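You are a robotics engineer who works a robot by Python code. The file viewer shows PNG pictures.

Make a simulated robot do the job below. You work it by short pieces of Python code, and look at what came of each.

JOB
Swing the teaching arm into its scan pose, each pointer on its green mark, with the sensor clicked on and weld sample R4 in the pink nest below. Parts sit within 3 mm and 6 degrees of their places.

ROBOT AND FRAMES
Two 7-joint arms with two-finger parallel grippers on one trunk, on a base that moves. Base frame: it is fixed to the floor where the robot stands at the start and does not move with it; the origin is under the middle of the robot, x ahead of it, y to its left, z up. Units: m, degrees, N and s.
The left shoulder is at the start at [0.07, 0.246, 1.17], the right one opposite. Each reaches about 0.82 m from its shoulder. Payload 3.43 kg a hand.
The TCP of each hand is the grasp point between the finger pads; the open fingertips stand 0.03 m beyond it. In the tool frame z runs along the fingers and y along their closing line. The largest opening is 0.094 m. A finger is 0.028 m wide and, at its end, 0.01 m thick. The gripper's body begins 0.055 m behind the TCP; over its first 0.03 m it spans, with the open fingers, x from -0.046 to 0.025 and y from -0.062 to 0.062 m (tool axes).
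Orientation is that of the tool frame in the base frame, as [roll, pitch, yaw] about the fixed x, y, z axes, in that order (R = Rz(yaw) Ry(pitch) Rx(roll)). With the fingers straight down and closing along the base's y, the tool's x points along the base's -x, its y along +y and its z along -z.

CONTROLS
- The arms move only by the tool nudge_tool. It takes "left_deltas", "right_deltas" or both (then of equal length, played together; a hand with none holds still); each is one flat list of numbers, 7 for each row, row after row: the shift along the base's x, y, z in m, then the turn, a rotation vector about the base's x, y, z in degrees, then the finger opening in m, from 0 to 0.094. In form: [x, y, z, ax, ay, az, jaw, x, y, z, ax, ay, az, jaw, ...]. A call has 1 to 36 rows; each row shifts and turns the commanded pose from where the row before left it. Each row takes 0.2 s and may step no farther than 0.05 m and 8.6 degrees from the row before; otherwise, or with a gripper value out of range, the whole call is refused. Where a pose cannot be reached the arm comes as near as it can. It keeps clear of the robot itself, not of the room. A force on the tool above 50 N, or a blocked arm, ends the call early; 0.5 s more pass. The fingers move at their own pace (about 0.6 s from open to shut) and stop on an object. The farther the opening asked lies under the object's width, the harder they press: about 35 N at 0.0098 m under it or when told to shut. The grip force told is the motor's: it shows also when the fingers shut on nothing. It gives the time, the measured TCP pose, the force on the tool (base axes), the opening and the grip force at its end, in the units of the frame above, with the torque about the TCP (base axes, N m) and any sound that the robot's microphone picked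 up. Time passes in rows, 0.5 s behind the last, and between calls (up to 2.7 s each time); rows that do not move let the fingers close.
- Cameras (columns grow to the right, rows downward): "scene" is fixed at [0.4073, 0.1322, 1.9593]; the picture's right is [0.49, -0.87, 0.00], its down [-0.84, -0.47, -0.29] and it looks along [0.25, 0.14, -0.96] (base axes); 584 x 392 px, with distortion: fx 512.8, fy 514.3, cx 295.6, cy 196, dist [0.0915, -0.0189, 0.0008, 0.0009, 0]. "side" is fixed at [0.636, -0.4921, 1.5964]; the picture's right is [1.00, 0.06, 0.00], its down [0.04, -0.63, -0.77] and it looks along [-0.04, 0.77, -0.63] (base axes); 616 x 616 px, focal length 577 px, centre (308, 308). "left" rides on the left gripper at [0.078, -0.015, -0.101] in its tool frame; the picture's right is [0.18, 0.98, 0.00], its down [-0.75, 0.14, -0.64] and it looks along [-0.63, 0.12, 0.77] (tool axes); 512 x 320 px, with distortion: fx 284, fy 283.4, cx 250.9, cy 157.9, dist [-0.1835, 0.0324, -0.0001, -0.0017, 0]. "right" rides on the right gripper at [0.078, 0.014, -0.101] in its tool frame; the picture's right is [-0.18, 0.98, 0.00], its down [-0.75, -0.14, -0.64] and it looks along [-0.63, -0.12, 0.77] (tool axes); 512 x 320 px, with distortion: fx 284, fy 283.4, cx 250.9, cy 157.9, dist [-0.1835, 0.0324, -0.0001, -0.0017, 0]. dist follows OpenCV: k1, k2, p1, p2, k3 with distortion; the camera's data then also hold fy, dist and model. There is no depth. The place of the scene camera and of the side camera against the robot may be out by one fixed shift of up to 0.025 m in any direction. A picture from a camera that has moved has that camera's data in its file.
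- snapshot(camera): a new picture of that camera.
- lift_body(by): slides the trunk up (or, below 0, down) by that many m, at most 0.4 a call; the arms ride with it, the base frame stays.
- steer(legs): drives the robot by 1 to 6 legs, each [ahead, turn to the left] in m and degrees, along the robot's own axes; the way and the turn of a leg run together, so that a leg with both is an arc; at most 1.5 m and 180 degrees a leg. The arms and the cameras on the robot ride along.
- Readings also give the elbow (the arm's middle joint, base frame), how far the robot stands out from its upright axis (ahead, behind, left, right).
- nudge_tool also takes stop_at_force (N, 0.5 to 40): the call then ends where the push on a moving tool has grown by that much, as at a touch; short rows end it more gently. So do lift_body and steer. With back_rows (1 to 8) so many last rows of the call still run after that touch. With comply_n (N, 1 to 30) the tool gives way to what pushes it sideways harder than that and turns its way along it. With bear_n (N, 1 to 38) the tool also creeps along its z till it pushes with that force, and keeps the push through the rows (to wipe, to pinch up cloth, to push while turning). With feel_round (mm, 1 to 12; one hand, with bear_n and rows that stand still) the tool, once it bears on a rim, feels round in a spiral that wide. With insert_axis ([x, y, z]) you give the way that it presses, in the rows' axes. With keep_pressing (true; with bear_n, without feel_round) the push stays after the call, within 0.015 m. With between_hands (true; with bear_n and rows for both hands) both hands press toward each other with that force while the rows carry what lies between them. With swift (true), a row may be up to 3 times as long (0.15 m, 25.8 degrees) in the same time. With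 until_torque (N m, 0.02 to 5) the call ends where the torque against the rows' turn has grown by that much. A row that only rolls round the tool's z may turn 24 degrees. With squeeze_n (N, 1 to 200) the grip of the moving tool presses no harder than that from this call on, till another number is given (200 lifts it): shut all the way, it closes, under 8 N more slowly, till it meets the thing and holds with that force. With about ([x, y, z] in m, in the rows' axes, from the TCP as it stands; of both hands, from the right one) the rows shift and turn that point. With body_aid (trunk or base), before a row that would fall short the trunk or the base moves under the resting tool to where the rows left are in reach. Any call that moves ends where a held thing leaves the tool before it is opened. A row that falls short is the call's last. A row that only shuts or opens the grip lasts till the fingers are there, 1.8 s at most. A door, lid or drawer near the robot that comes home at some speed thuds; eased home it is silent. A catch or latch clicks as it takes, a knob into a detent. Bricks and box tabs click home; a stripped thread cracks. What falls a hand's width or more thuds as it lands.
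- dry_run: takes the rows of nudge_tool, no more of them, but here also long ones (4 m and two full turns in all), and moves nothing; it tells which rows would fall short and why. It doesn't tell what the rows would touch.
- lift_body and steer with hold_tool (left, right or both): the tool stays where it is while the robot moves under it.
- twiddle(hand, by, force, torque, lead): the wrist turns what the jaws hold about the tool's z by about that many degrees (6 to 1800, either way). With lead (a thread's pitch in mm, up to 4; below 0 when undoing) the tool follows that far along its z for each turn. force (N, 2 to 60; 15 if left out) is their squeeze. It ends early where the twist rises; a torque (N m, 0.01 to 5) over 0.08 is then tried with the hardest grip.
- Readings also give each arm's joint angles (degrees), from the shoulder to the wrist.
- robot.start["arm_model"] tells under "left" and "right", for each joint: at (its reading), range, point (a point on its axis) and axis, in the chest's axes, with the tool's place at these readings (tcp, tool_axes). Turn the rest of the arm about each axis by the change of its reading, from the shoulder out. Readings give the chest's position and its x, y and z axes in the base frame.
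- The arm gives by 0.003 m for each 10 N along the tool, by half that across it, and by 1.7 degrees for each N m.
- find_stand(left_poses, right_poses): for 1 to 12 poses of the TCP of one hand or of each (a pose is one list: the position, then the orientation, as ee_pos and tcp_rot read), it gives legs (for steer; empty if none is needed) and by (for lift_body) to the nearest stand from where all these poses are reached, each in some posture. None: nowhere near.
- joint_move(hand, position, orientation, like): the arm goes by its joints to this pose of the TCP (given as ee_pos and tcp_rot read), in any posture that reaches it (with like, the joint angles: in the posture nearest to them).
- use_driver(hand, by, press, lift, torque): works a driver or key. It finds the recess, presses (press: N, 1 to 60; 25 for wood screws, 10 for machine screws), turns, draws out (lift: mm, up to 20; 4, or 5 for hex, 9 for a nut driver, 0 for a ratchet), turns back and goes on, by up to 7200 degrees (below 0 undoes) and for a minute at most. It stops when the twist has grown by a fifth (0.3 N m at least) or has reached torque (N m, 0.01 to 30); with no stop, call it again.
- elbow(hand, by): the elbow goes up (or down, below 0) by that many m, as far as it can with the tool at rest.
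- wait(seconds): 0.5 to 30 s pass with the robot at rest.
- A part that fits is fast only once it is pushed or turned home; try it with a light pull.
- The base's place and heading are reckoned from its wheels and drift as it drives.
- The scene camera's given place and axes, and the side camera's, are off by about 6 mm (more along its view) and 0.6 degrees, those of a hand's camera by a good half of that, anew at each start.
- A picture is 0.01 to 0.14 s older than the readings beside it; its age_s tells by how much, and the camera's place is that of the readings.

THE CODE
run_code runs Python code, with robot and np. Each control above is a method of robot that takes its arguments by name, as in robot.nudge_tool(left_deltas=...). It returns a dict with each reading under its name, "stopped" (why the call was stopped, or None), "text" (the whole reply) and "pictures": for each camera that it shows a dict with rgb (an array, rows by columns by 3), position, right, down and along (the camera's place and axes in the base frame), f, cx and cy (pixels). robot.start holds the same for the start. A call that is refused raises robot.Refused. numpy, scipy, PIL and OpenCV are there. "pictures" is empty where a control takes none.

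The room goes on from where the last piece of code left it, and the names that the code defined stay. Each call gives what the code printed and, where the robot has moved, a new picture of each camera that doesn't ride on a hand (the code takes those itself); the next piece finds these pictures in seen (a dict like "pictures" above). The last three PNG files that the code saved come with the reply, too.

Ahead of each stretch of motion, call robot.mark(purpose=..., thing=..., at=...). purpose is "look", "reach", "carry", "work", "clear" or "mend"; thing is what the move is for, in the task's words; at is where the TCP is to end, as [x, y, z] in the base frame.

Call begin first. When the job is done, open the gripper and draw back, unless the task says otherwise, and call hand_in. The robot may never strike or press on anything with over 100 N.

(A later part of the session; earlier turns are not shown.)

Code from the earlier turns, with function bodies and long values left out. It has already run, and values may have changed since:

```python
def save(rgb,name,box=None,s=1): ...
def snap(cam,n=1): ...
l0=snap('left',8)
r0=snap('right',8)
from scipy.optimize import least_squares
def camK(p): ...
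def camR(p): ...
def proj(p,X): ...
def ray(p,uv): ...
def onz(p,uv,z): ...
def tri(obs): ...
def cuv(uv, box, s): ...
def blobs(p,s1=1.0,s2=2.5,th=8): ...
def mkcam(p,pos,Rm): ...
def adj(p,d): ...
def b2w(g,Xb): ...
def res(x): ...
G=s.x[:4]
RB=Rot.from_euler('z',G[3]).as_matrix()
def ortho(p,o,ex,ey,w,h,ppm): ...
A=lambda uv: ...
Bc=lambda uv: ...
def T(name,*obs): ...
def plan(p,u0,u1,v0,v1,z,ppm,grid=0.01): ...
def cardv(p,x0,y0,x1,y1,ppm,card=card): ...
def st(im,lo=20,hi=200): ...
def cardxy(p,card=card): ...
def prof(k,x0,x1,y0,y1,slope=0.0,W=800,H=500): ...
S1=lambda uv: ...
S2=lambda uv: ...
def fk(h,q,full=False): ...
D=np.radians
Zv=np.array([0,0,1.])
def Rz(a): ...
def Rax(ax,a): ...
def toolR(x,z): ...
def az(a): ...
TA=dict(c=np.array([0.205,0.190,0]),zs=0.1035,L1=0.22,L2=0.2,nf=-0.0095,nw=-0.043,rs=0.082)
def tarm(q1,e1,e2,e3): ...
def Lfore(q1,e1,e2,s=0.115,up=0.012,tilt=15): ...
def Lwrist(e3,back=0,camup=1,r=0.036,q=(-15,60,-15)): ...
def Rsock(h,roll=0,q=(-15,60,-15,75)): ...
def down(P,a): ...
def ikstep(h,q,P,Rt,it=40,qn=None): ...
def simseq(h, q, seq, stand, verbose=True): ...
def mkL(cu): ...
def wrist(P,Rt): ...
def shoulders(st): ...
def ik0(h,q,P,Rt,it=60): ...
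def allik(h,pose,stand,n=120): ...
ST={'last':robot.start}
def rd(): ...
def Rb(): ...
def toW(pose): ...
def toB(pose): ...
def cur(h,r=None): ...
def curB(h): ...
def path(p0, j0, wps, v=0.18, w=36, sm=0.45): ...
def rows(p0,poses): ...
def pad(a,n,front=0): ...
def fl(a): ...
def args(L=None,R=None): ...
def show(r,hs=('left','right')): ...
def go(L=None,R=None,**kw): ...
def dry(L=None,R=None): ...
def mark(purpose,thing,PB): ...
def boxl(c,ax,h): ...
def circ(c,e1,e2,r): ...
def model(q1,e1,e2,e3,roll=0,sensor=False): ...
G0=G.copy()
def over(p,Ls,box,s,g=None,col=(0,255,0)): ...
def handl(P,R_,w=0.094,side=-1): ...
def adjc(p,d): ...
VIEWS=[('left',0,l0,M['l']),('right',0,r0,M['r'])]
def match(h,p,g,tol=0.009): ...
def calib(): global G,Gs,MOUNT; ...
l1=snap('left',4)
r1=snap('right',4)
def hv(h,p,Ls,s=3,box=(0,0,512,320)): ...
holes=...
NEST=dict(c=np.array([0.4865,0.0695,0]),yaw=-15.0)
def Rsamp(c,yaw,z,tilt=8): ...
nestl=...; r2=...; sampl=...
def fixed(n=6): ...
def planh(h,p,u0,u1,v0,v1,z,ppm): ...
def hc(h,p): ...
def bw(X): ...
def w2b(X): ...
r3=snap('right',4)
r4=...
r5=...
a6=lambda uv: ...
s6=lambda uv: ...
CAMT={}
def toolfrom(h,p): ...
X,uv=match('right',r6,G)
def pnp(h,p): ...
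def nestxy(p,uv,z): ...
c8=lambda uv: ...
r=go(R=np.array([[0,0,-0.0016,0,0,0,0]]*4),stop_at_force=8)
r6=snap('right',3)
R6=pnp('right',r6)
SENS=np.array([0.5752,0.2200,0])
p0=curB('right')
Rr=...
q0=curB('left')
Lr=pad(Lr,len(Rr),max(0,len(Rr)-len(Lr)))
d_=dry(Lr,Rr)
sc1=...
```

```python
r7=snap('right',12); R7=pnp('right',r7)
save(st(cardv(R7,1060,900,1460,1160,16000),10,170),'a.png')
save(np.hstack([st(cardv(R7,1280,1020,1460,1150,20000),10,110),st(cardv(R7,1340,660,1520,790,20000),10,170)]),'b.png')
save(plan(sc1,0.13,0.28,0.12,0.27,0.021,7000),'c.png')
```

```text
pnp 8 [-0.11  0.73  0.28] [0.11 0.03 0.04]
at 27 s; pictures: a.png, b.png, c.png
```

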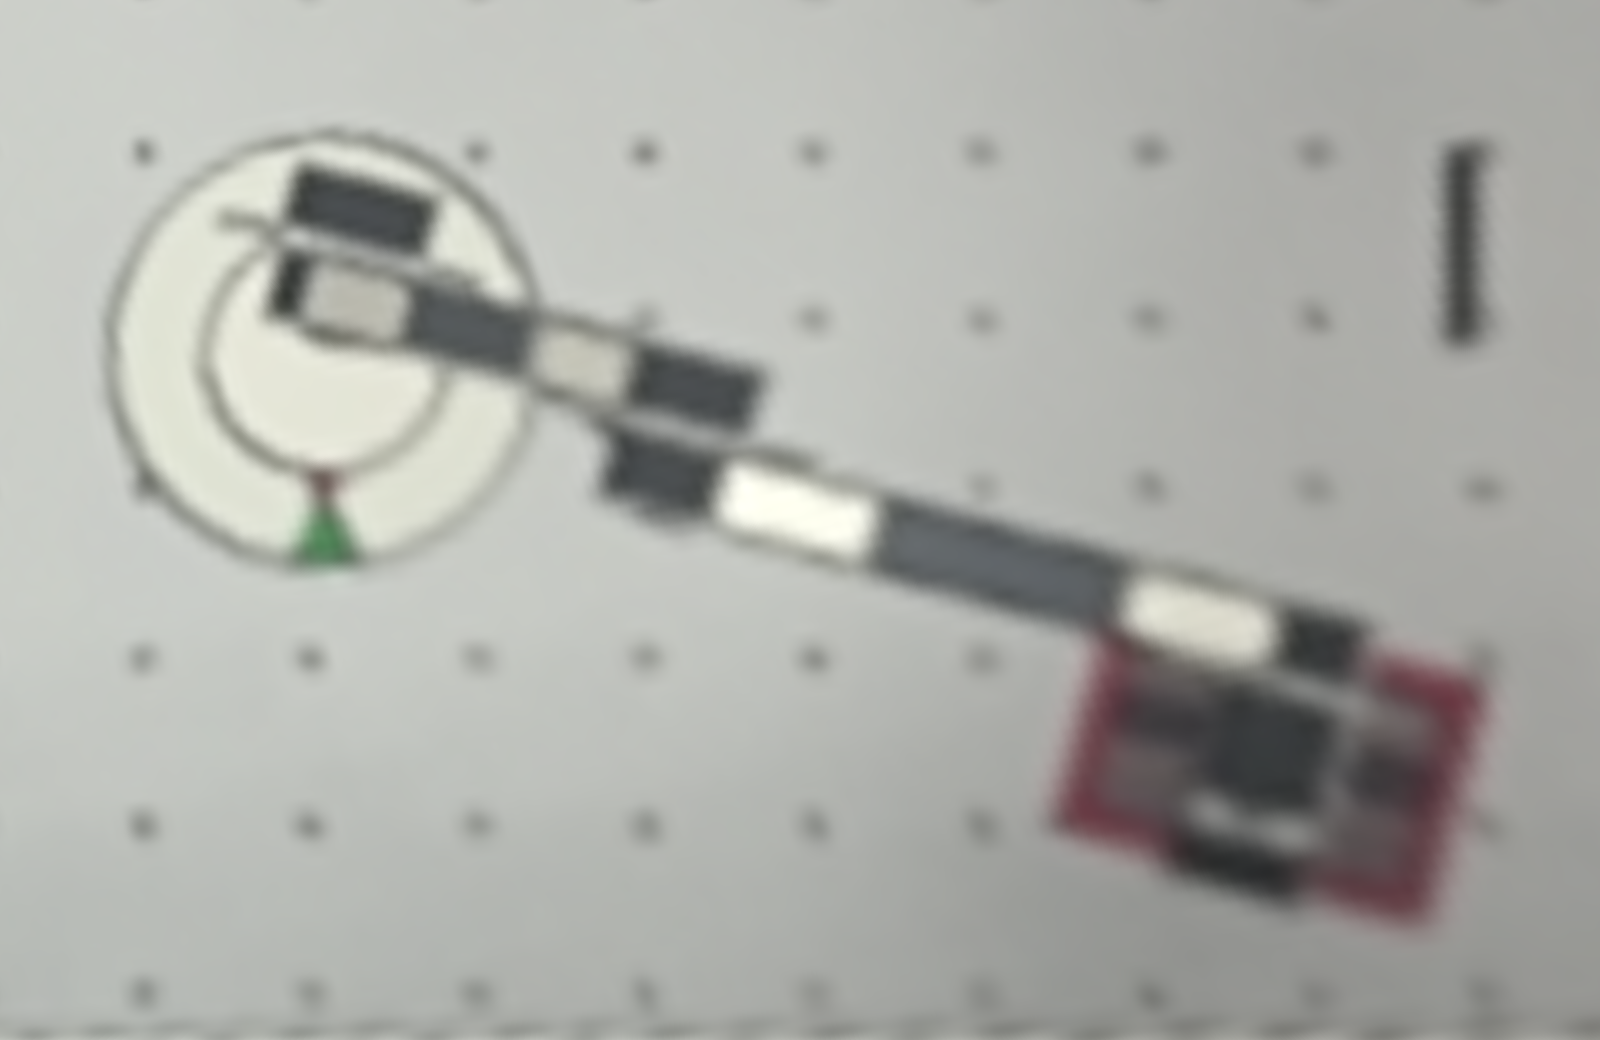

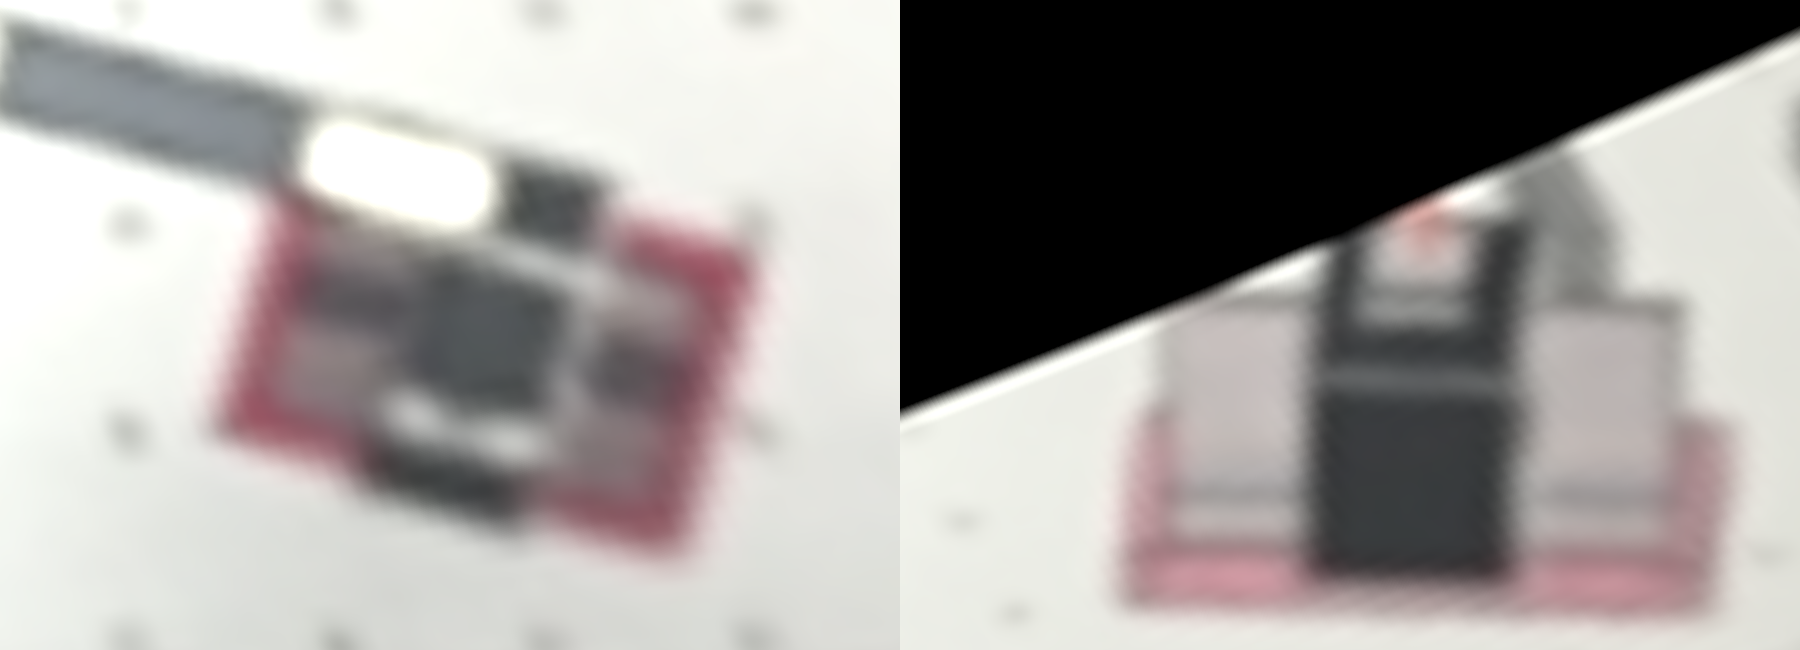

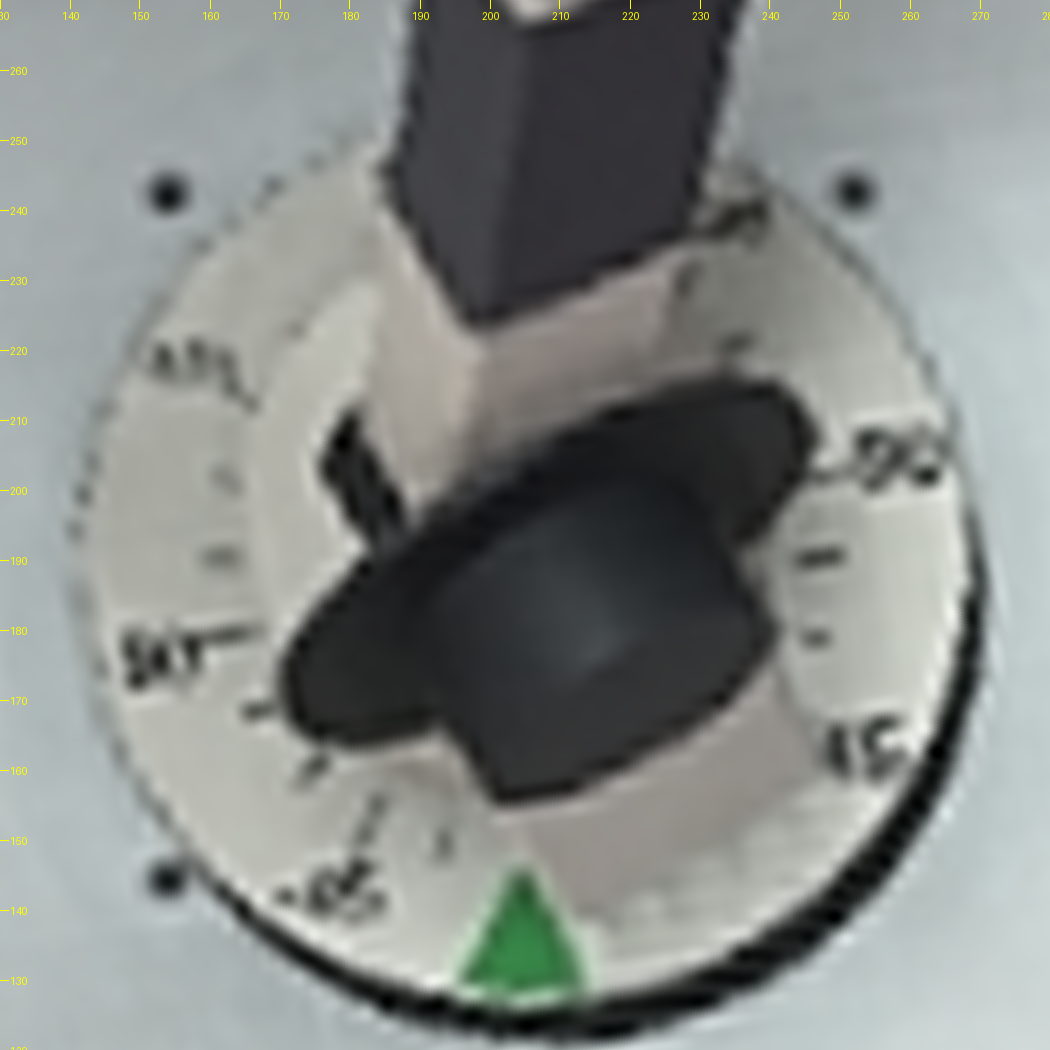

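```python
TA['nf']=-0.0105
q0=curB('left'); tgt=Lfore(-150,105,0); print(q0[0],tgt[0])
pg=(q0[0]+az(-60)*(-0.0007),q0[1])
mark('reach','teaching arm',pg[0])
r=go(rows(q0,[(pg[0],pg[1],0.025),(pg[0],pg[1],0.0)]))
r=robot.wait(seconds=0.5); ST['last']=r; show(r,['left'])
Lg=curB('left')
def swung(pose,a): Rm=Rz(a); return TA['c']+Rm@(pose[0]-TA['c']),Rm@pose[1]
if 0.015<r['left_width']<0.024:
    Lr=rows(Lg,[swung(Lg,a)+(0,) for a in (2,6,12,19,26,30)])
    full=rows(Lg,[swung(Lg,a)+(0,) for a in np.linspace(7.5,135,18)]); dry(full)
    mark('work','teaching arm base',swung(Lg,135)[0])
    r=go(Lr,stop_at_force=25); print(r['text'])
```

```text
[0.1495 0.1688 0.326 ] [0.1495 0.1701 0.328 ]
t 28.0 stopped: None {}
left B [149.6 170.1 326.5] x [-0.834 -0.485  0.262] z [-0.226 -0.133 -0.965] F [-0.2  0.6 -0.2] T [-0.02 -0.02  0.07] w 0.0253 g 35.0 q [140.2, -5.2, 6.6, 63.9, 19.8, -103.2, -19.0]
t 28.5 stopped: None {}
left B [149.6 170.1 326.5] x [-0.834 -0.485  0.262] z [-0.226 -0.133 -0.965] F [0.2 1.8 0. ] T [-0.04 -0.    0.  ] w 0.0253 g 34.6 q [140.2, -5.2, 6.6, 63.9, 19.8, -103.2, -19.0]
at 29 s; pictures: scene, side
```

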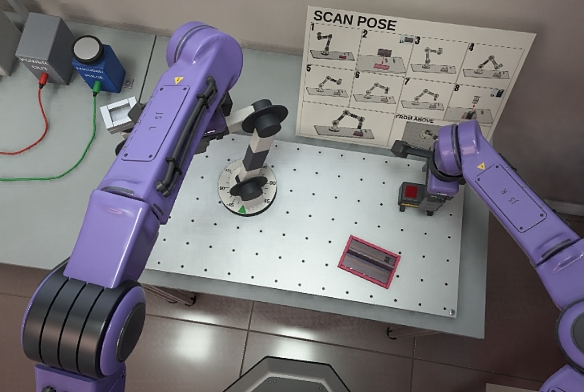

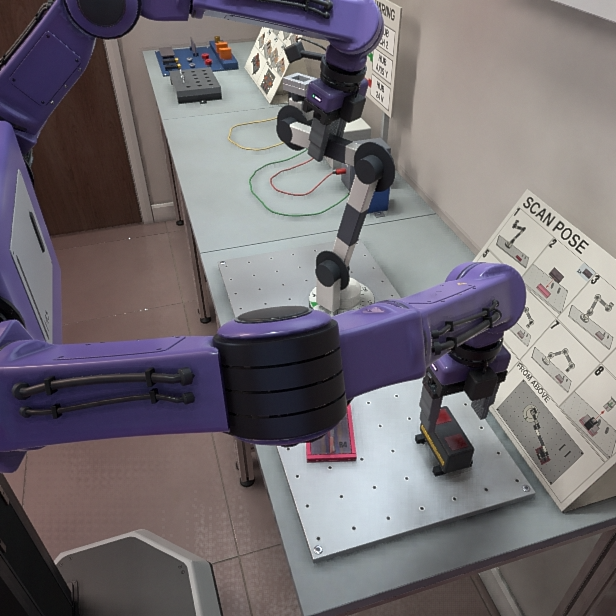

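```python
Lg=(np.array([0.1495,0.1699,0.3268]),curB('left')[1])
Lr=rows(Lg,[swung(Lg,a)+(0,) for a in (2,6,12,19,26,30)])
full=rows(Lg,[swung(Lg,a)+(0,) for a in np.linspace(7.5,135,18)]); d_=dry(full)
if 'every row is in reach' in d_['text']:
    mark('work','teaching arm base',swung(Lg,135)[0])
    r=go(Lr,stop_at_force=25); print(r['text']); print(swung(Lg,30))
    sc1,sd1=fixed(2)
    save(over(sd1,model(-120,105,0,90),(230,60,410,335),5),'a.png')
```

```text
18 rows: every row is in reach
t 30.6 stopped: None {'heard': 'click, click'}
left B [166.2 146.4 325.6] x [-0.486 -0.834  0.262] z [-0.131 -0.227 -0.965] F [-1.6  2.9 -0.8] T [ 0.07 -0.07 -0.09] w 0.0253 g 34.3 q [142.0, -7.8, 2.8, 66.4, 32.5, -107.9, 9.4]
clock: 30.6
left_ee_pos: [0.5903, 0.4192, 1.1977]
left_tcp_rot: [-179.9, -15.2, 170.0]
left_contact_force: [2.2, 2.5, -0.8]
left_ft_torque: [-0.04, -0.09, -0.09]
left_width: 0.0253
left_grasp_force: 34.3
left_joint angles: [142.0, -7.8, 2.8, 66.4, 32.5, -107.9, 9.4]
left_elbow: [0.3201, 0.3186, 1.437]
right_ee_pos: [0.803, 0.0608, 0.9843]
right_tcp_rot: [-179.7, -0.2, 110.1]
right_contact_force: [-1.0, -0.4, 0.3]
right_ft_torque: [-0.01, 0.02, -0.01]
right_width: 0.0701
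right_grasp_force: 0.0
right_joint angles: [104.3, 27.4, 54.1, 67.1, 91.2, 82.3, -80.8]
right_elbow: [0.5932, -0.177, 1.2793]
left joints allow a turn about the tool's z of: [250.0, -60.0]
trunk travel left (down, up): [-0.811, 0.029]
robot x, y, heading: [0.1496, 0.0295, 22.0]
stands out: [0.671, 0.272, 0.309, 0.437]
chest position: [0.148, 0.029, 1.232]
chest axes: [[0.927, 0.3751, -0.0011], [-0.3751, 0.927, -0.0005], [0.0008, 0.0009, 1.0]]
heard: click, click
(array([0.167 , 0.1448, 0.3268]), array([[-0.4802, -0.8676, -0.129 ],
       [-0.837 ,  0.4972, -0.2283],
       [ 0.2622, -0.0017, -0.965 ]]))
at 31 s; pictures: scene, side, a.png
```

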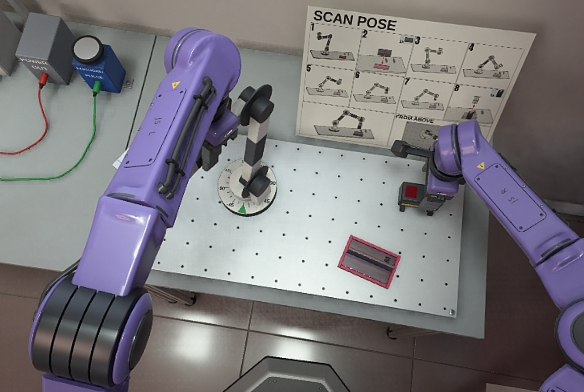

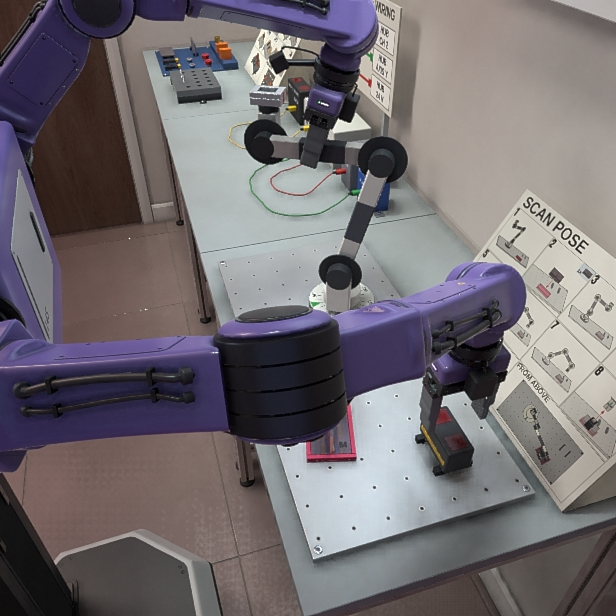

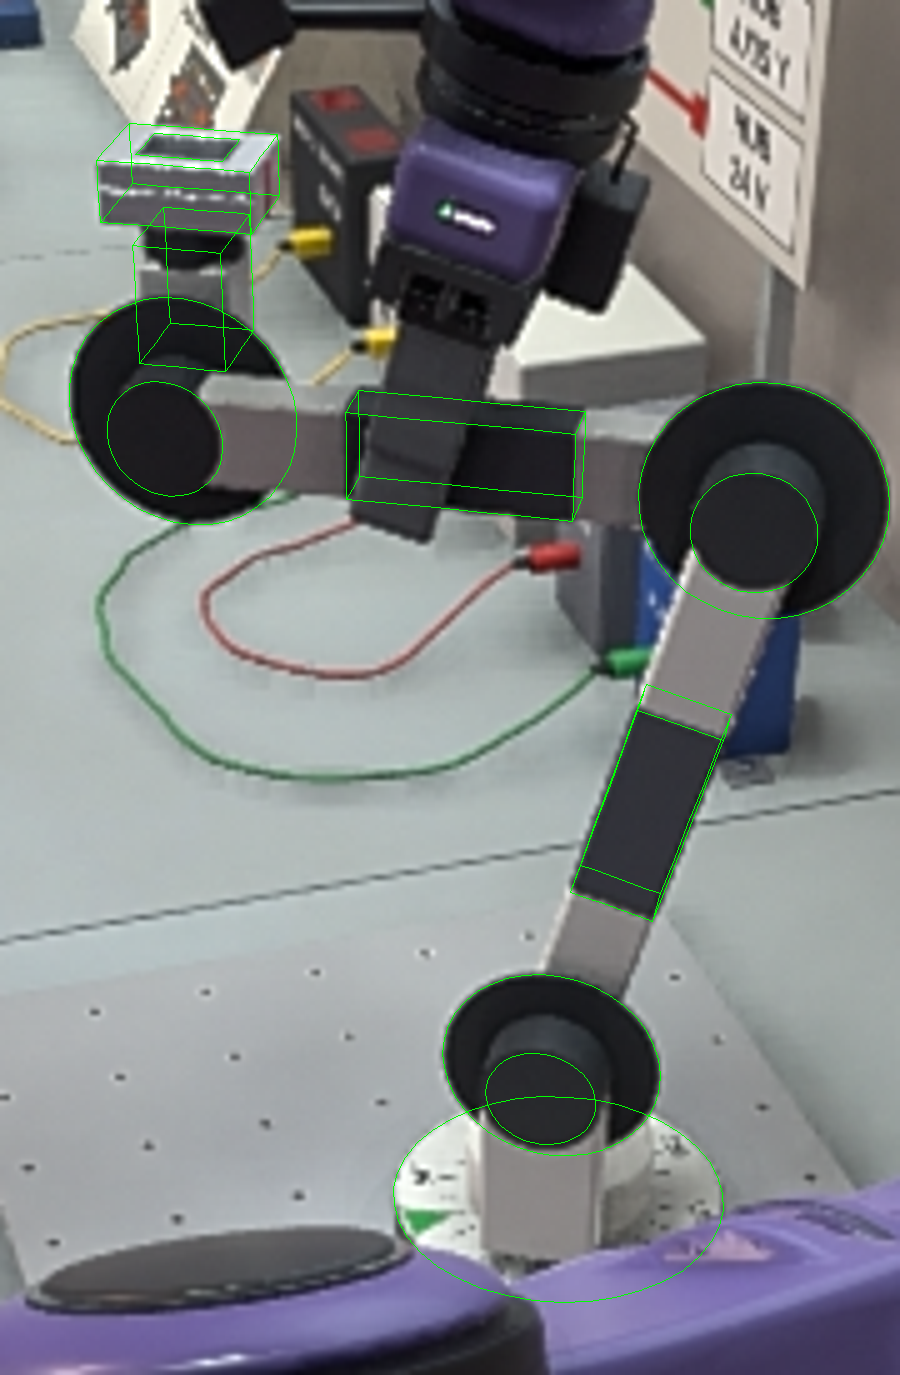

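```python
angs=[33,38.5]+list(np.linspace(45,122,14))+[128,132.5,135]
Lr=rows(swung(Lg,30),[swung(Lg,a)+(0,) for a in angs])
r=go(Lr,stop_at_force=25); print(swung(Lg,135))
sc1,sd1=fixed(3); l3=snap('left',3)
save(over(sd1,model(-15,105,0,90),(260,60,440,335),5),'a.png')
save(over(sc1,model(-15,105,0,90),(190,100,370,260),7),'b.png')
save(l3['rgb'],'c.png',None,3)
```

```text
t 35.6 stopped: None {'heard': 'click, click, click, click'}
left B [255.7 165.2 327.5] x [ 0.93  -0.257  0.264] z [ 0.254 -0.072 -0.965] F [-6.5  2.5 -0.8] T [ 0.06 -0.05 -0.13] w 0.0253 g 34.8 q [144.0, -11.5, 1.3, 69.0, 52.0, -93.5, 102.7]
(array([0.2585, 0.165 , 0.3268]), array([[ 0.9328, -0.2557,  0.2539],
       [-0.2472, -0.9667, -0.0655],
       [ 0.2622, -0.0017, -0.965 ]]))
at 36 s; pictures: scene, side, a.png, b.png, c.png
```

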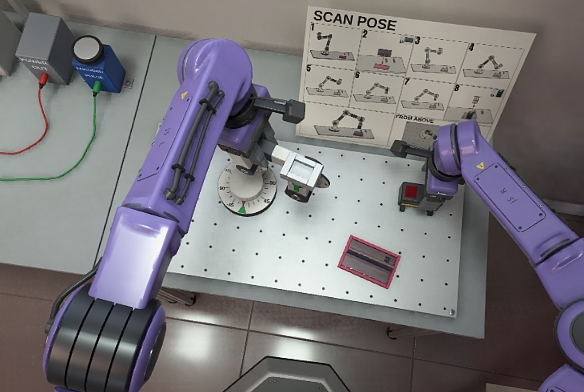

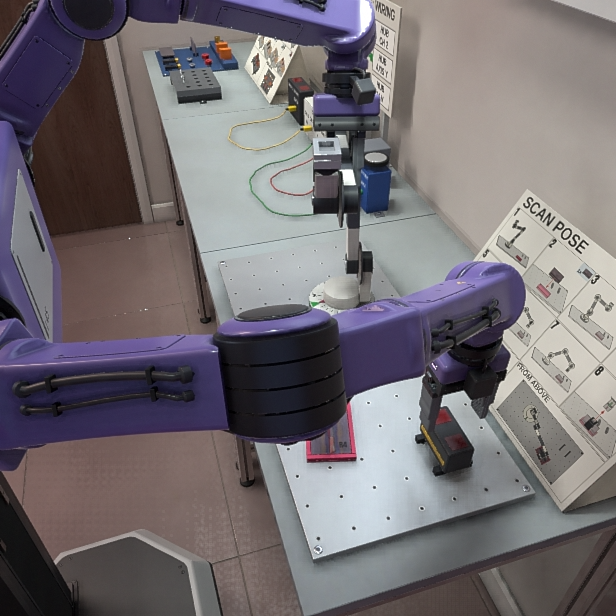

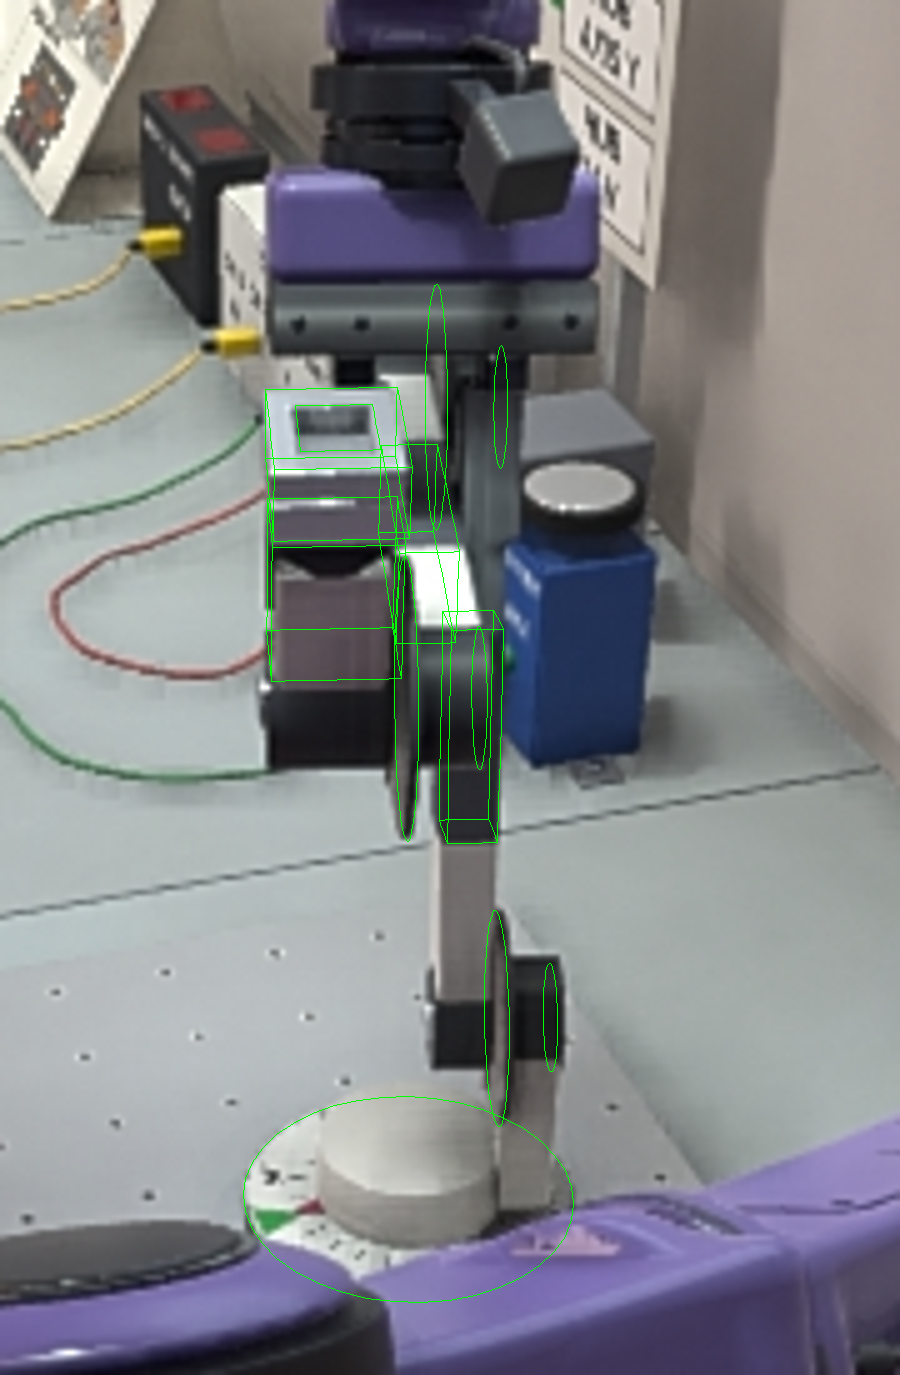

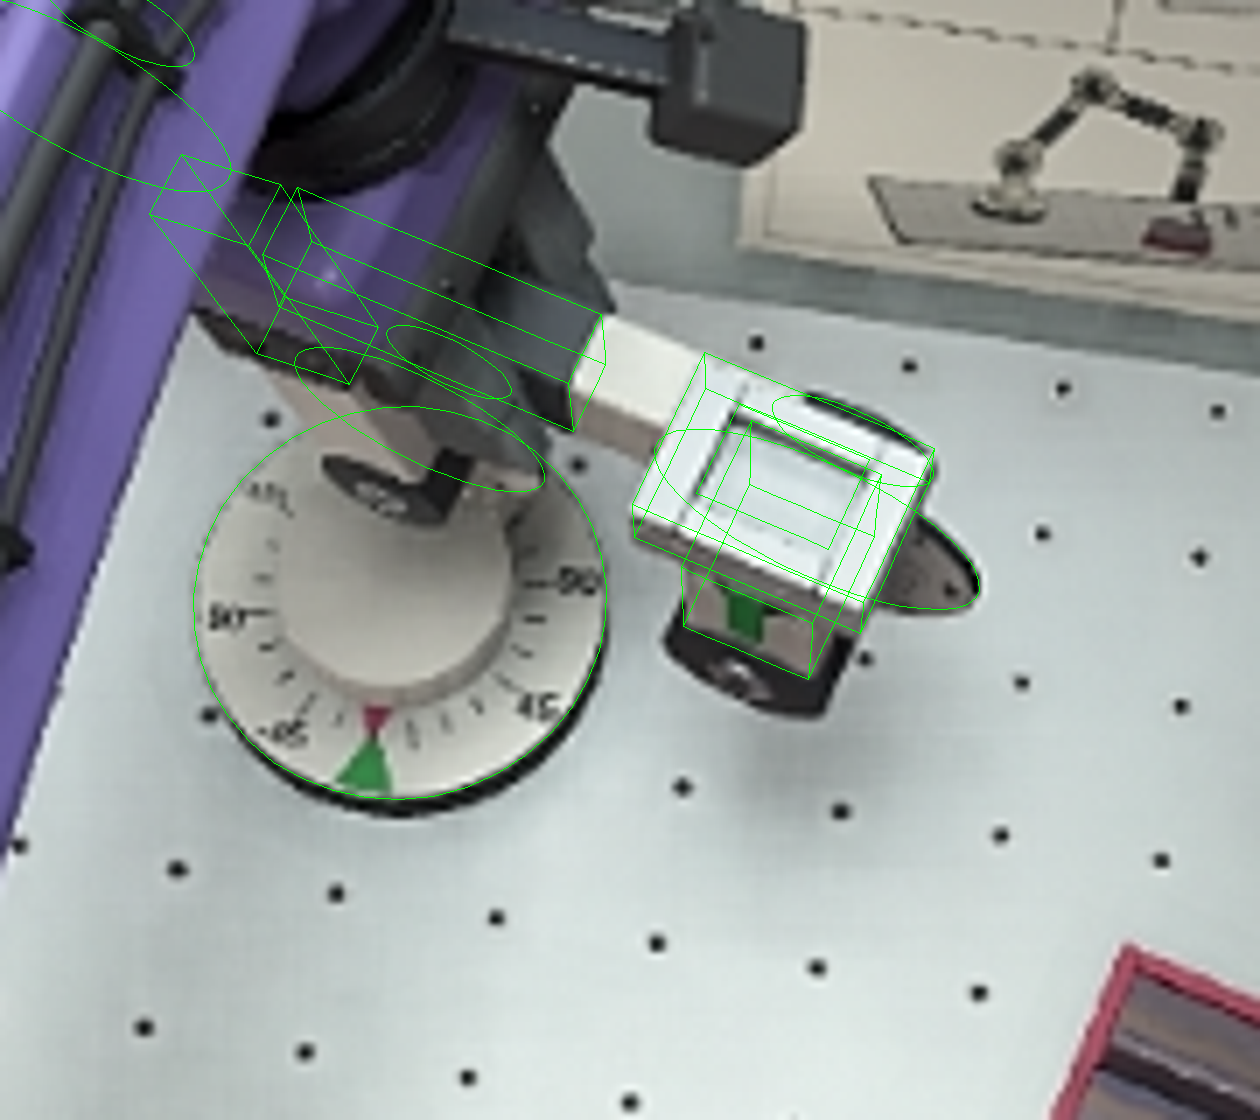

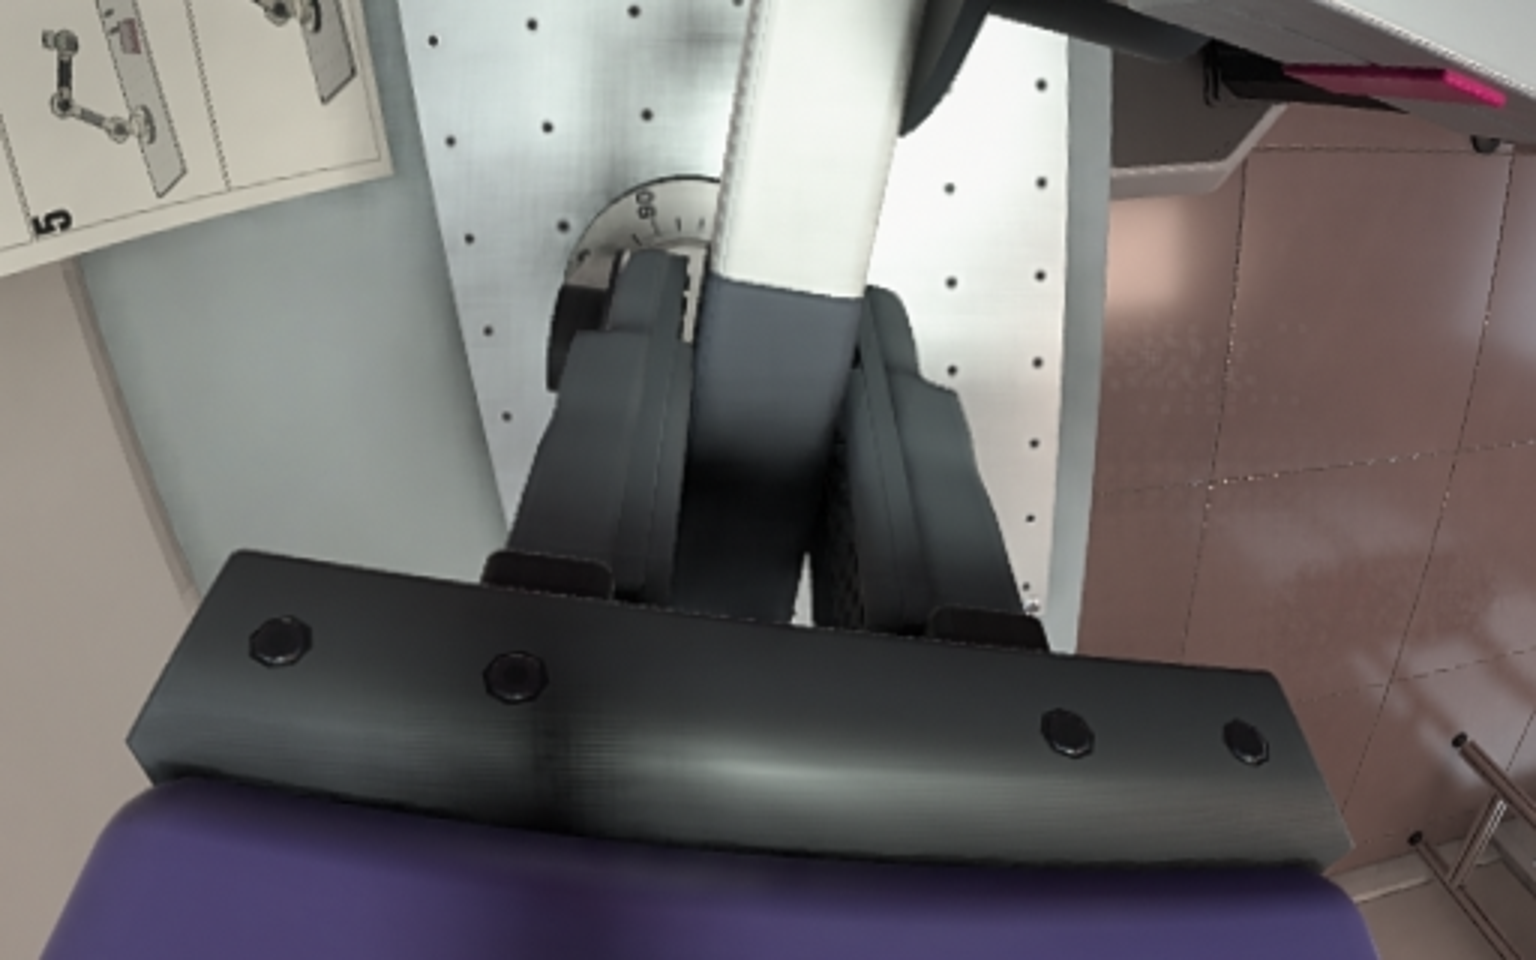

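```python
cmdL=swung(Lg,135)
def foreframe(e1,e2):
    t=tarm(-15,e1,e2,0); return t['E'],np.c_[t['d2'],t['n'],t['p2']]
o,Rf=foreframe(105,0); gP=Rf.T@(cmdL[0]-az(-15)*0.0018-o); gR=Rf.T@cmdL[1]; print(gP)
def Lat(e1,e2): o,Rf=foreframe(e1,e2); return o+Rf@gP,Rf@gR
ss=np.r_[0.02,0.06,np.linspace(0.12,0.94,14),0.98,1]
Lr=rows(cmdL,[Lat(105-45*s_,-15*s_)+(0,) for s_ in ss])
d_=dry(Lr)
if 'every row is in reach' in d_['text']:
    mark('work','teaching arm shoulder and elbow',Lat(60,-15)[0])
    r=go(Lr,stop_at_force=35); print(Lat(60,-15))
    sc1,sd1=fixed(3)
    save(over(sd1,model(-15,60,-15,75),(270,120,420,345),6),'a.png')
    save(over(sc1,model(-15,60,-15,75),(210,120,450,290),7),'b.png')
```

```text
[ 0.1133 -0.0103  0.0108]
18 rows: every row is in reach
t 44.2 stopped: None {'heard': 'click, click'}
left B [402.9 127.3 271.2] x [ 0.967 -0.254 -0.024] z [-0.025  0.003 -1.   ] F [-26.    7.1  -0.9] T [0.34 0.49 0.05] w 0.021 g 34.7 q [134.0, -11.2, 41.2, 66.4, 0.8, -87.1, 144.1]
(array([0.4169, 0.1225, 0.2751]), array([[ 0.9666, -0.2563,  0.004 ],
       [-0.2563, -0.9666,  0.0015],
       [ 0.0035, -0.0025, -1.    ]]))
at 44 s; pictures: scene, side, a.png, b.png
```

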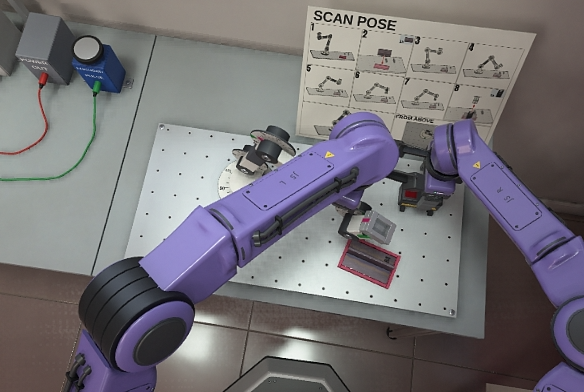

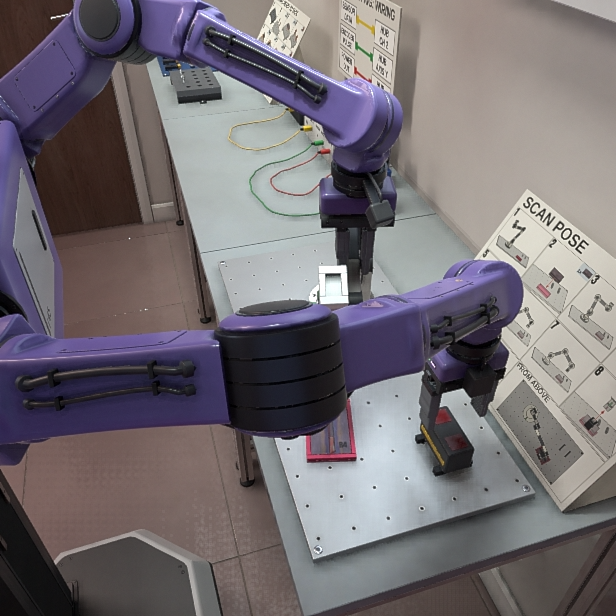

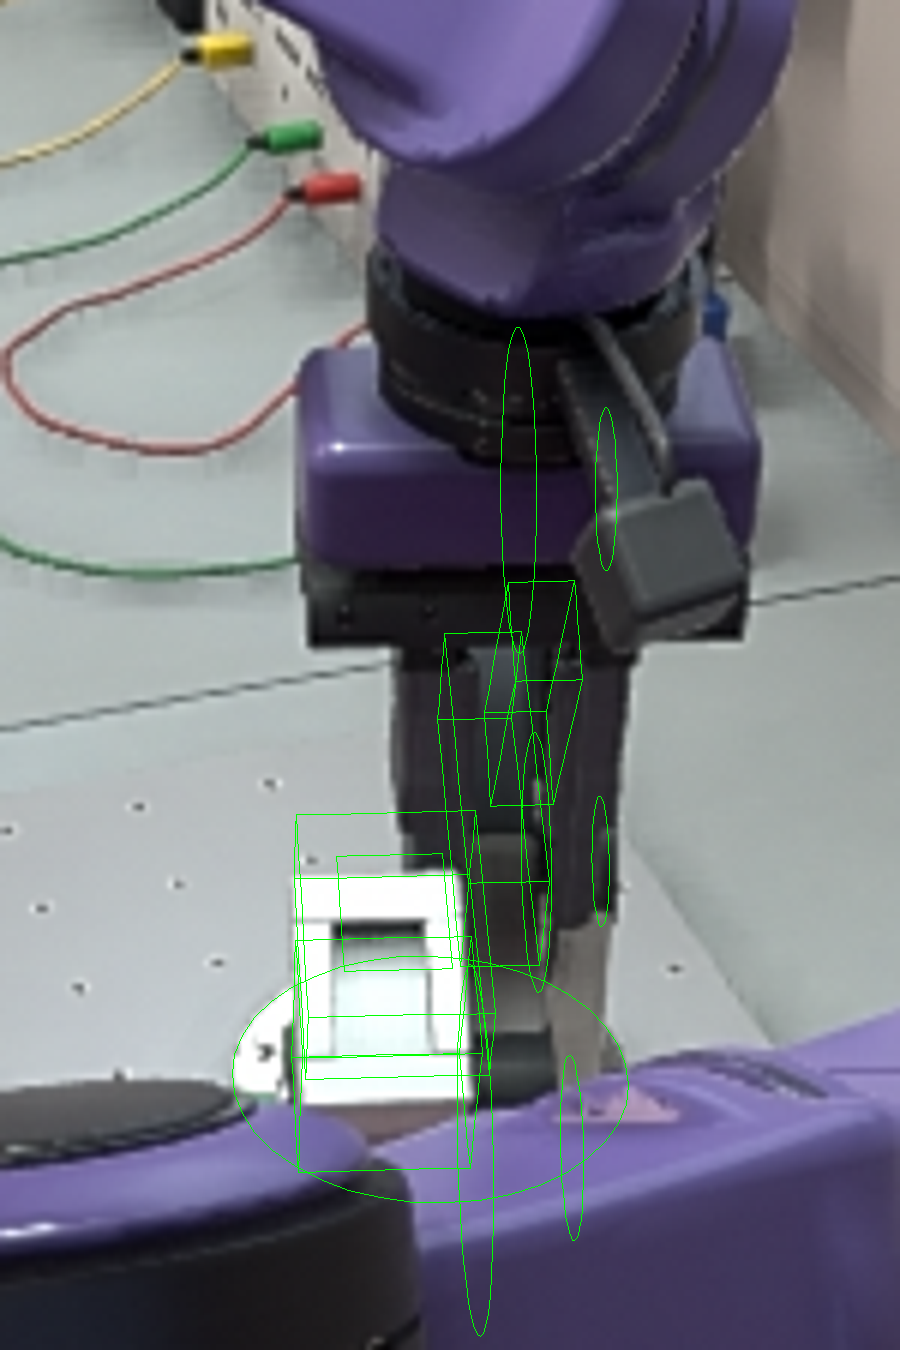

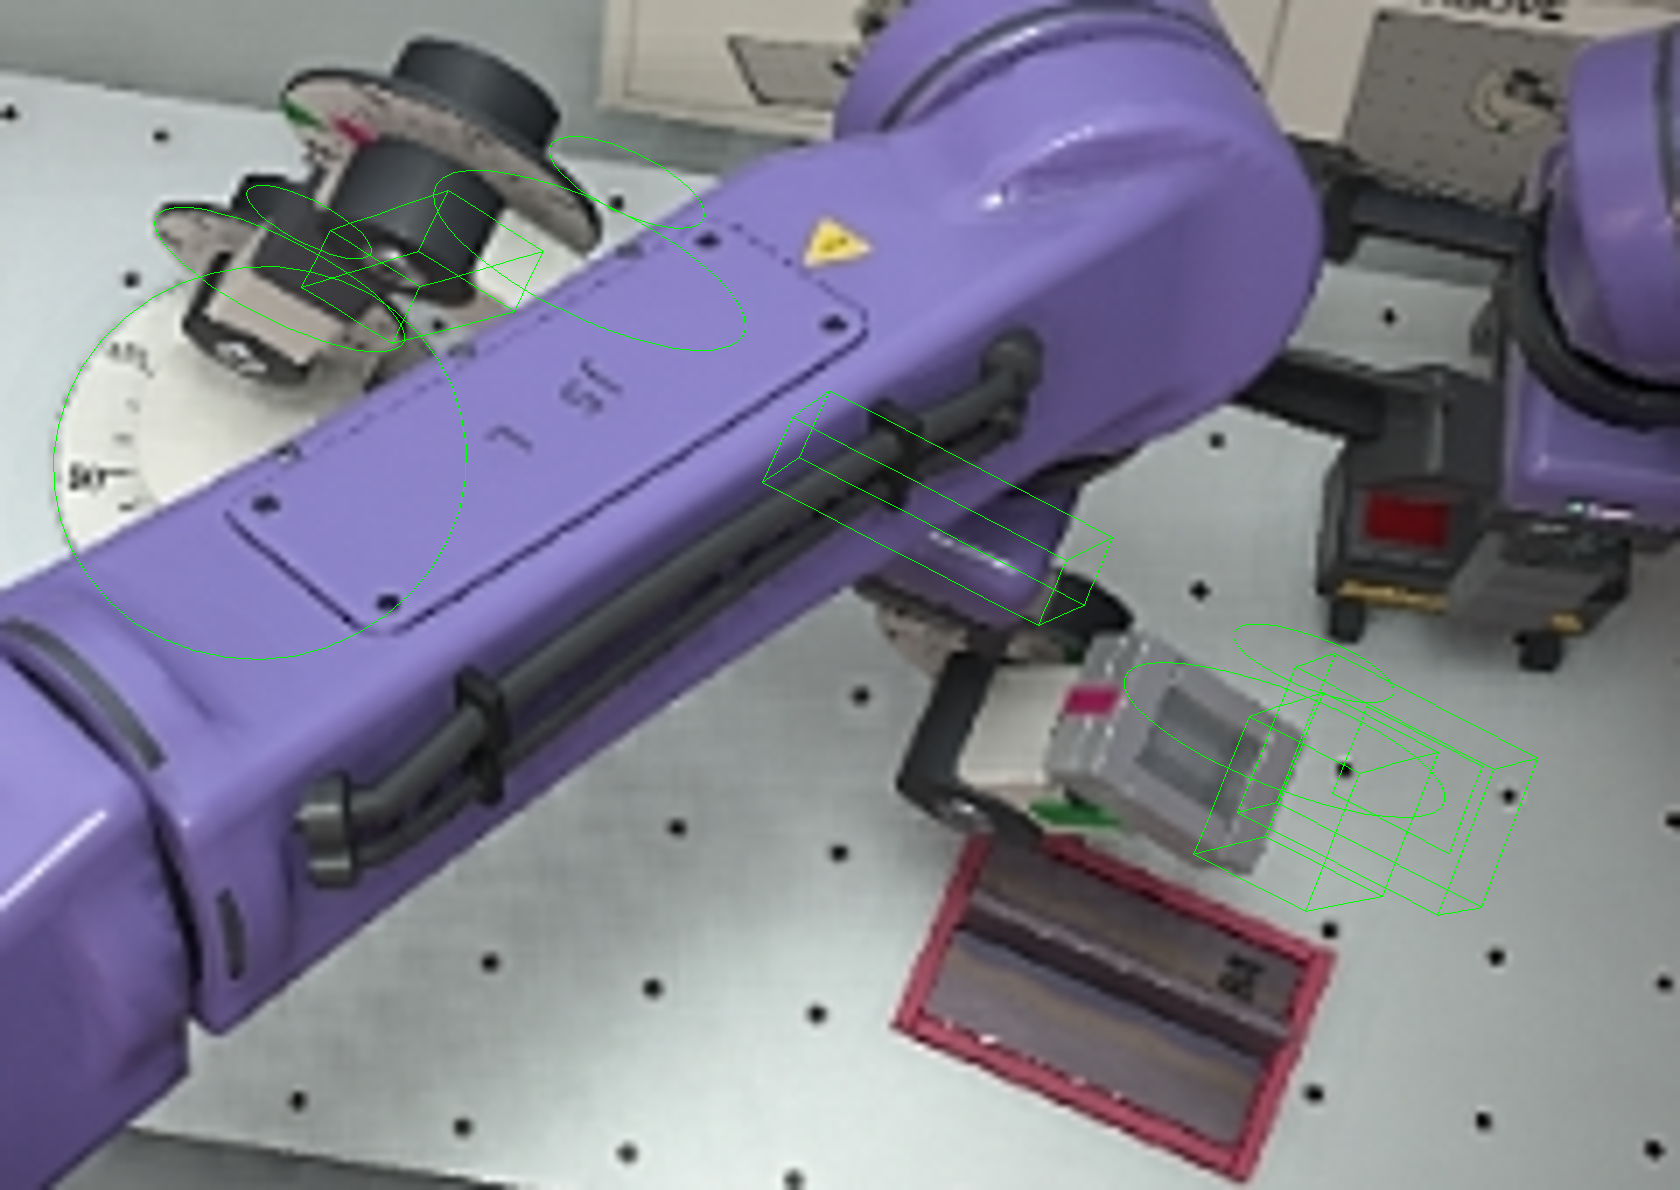

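```python
print(rd()['text'])
l4=snap('left',3); r8=snap('right',3)
save(np.vstack([l4['rgb'],r8['rgb']]),'a.png',None,2.5)
sA=lambda uv:(sc1,cuv(uv,(210,120),7)); sB=lambda uv:(sd1,cuv(uv,(270,120),6))
def inarm(X): return np.round(np.r_[(X-TA['c'])@az(-15),(X-TA['c'])@az(75),X[2]]*1000,1)
def onn(p,uv,n):
    v=ray(p,uv)[0]@RB; o=w2b(p['position'])[0]; t=(n-(o-TA['c'])@az(75))/(v@az(75)); return o+v*t
X=T('sock in/-n',sA((1125,632)),sB((465,872))); print(inarm(X))
X=T('sock out/+n',sA((1305,738)),sB((474,1100))); print(inarm(X))
X=T('sock out/-n',sA((1250,872)),sB((300,1102))); print(inarm(X))
def fitq(e):
    t=tarm(-15,*e); out=[]
    K=t['W']+TA['nw']*t['n']+TA['rs']*t['d3']
    for (sp,sn),a_,b_ in [((1,1),(1125,632),(465,872)),((-1,1),(1305,738),(474,1100)),((-1,-1),(1250,872),(300,1102))]:
        X=bw(K+sp*0.0255*t['p3']+sn*0.018*t['n']); out+=[proj(sc1,X)[0]-sA(a_)[1],proj(sd1,X)[0]-sB(b_)[1]]
    out.append(proj(sc1,bw(t['E']+0.003*t['n']))[0]-sA((441,160))[1]); out.append(proj(sc1,bw(t['W']-0.064*t['n']))[0]-sA((962,812))[1])
    return np.concatenate(out)
s=least_squares(fitq,[75,-30,60]); print(s.x,s.fun)
save(over(sc1,model(-15,*s.x)+handl(*curB('left'),0.021),(210,120,450,290),7),'b.png')
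```

```text
clock: 44.2
left_ee_pos: [0.6543, 0.1905, 1.1433]
left_tcp_rot: [179.8, 1.4, -84.5]
left_contact_force: [-2.3, 26.9, -0.9]
left_ft_torque: [0.58, -0.15, 0.05]
left_width: 0.021
left_grasp_force: 34.7
left_joint angles: [134.0, -11.2, 41.2, 66.4, 0.8, -87.1, 144.1]
left_elbow: [0.3477, 0.2944, 1.4098]
right_ee_pos: [0.8022, 0.0652, 0.9837]
right_tcp_rot: [179.9, 0.3, 110.2]
right_contact_force: [0.1, -0.2, 0.2]
right_ft_torque: [-0.02, 0.01, 0.0]
right_width: 0.0701
right_grasp_force: 0.0
right_joint angles: [104.5, 27.5, 54.1, 67.6, 90.9, 81.8, -80.2]
right_elbow: [0.592, -0.1781, 1.2816]
left joints allow a turn about the tool's z of: [360.0, -30.0]
trunk travel left (down, up): [-0.811, 0.029]
robot x, y, heading: [0.1495, 0.0296, 22.0]
stands out: [0.672, 0.272, 0.316, 0.432]
chest position: [0.1478, 0.0363, 1.2315]
chest axes: [[0.9269, 0.3754, -0.003], [-0.3754, 0.9269, -0.0053], [0.0008, 0.006, 1.0]]
heard: click, click
sock in/-n [0.448  0.1009 0.2828] [array([ 0.3, -0.9]), array([-1.1,  0.4])]
[257.8 -23.2 282.8]
sock out/+n [0.4949 0.088  0.2587] [array([ 0.1, -0.3]), array([-0.4,  0.1])]
[306.4 -23.5 258.7]
sock out/-n [0.4852 0.0532 0.2593] [array([-0. ,  0.2]), array([ 0.2, -0.1])]
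[306.  -59.6 259.3]
[ 70.9647 -32.7556  57.9511] [ 2.5352  0.4928 -2.1648  0.0436 -0.9475  0.1039 -1.5948 -0.835  -0.9267  0.7334 -0.9031 -0.4756 -0.7408  2.2707 -1.0764  2.2475]
at 44 s; pictures: a.png, b.png
```

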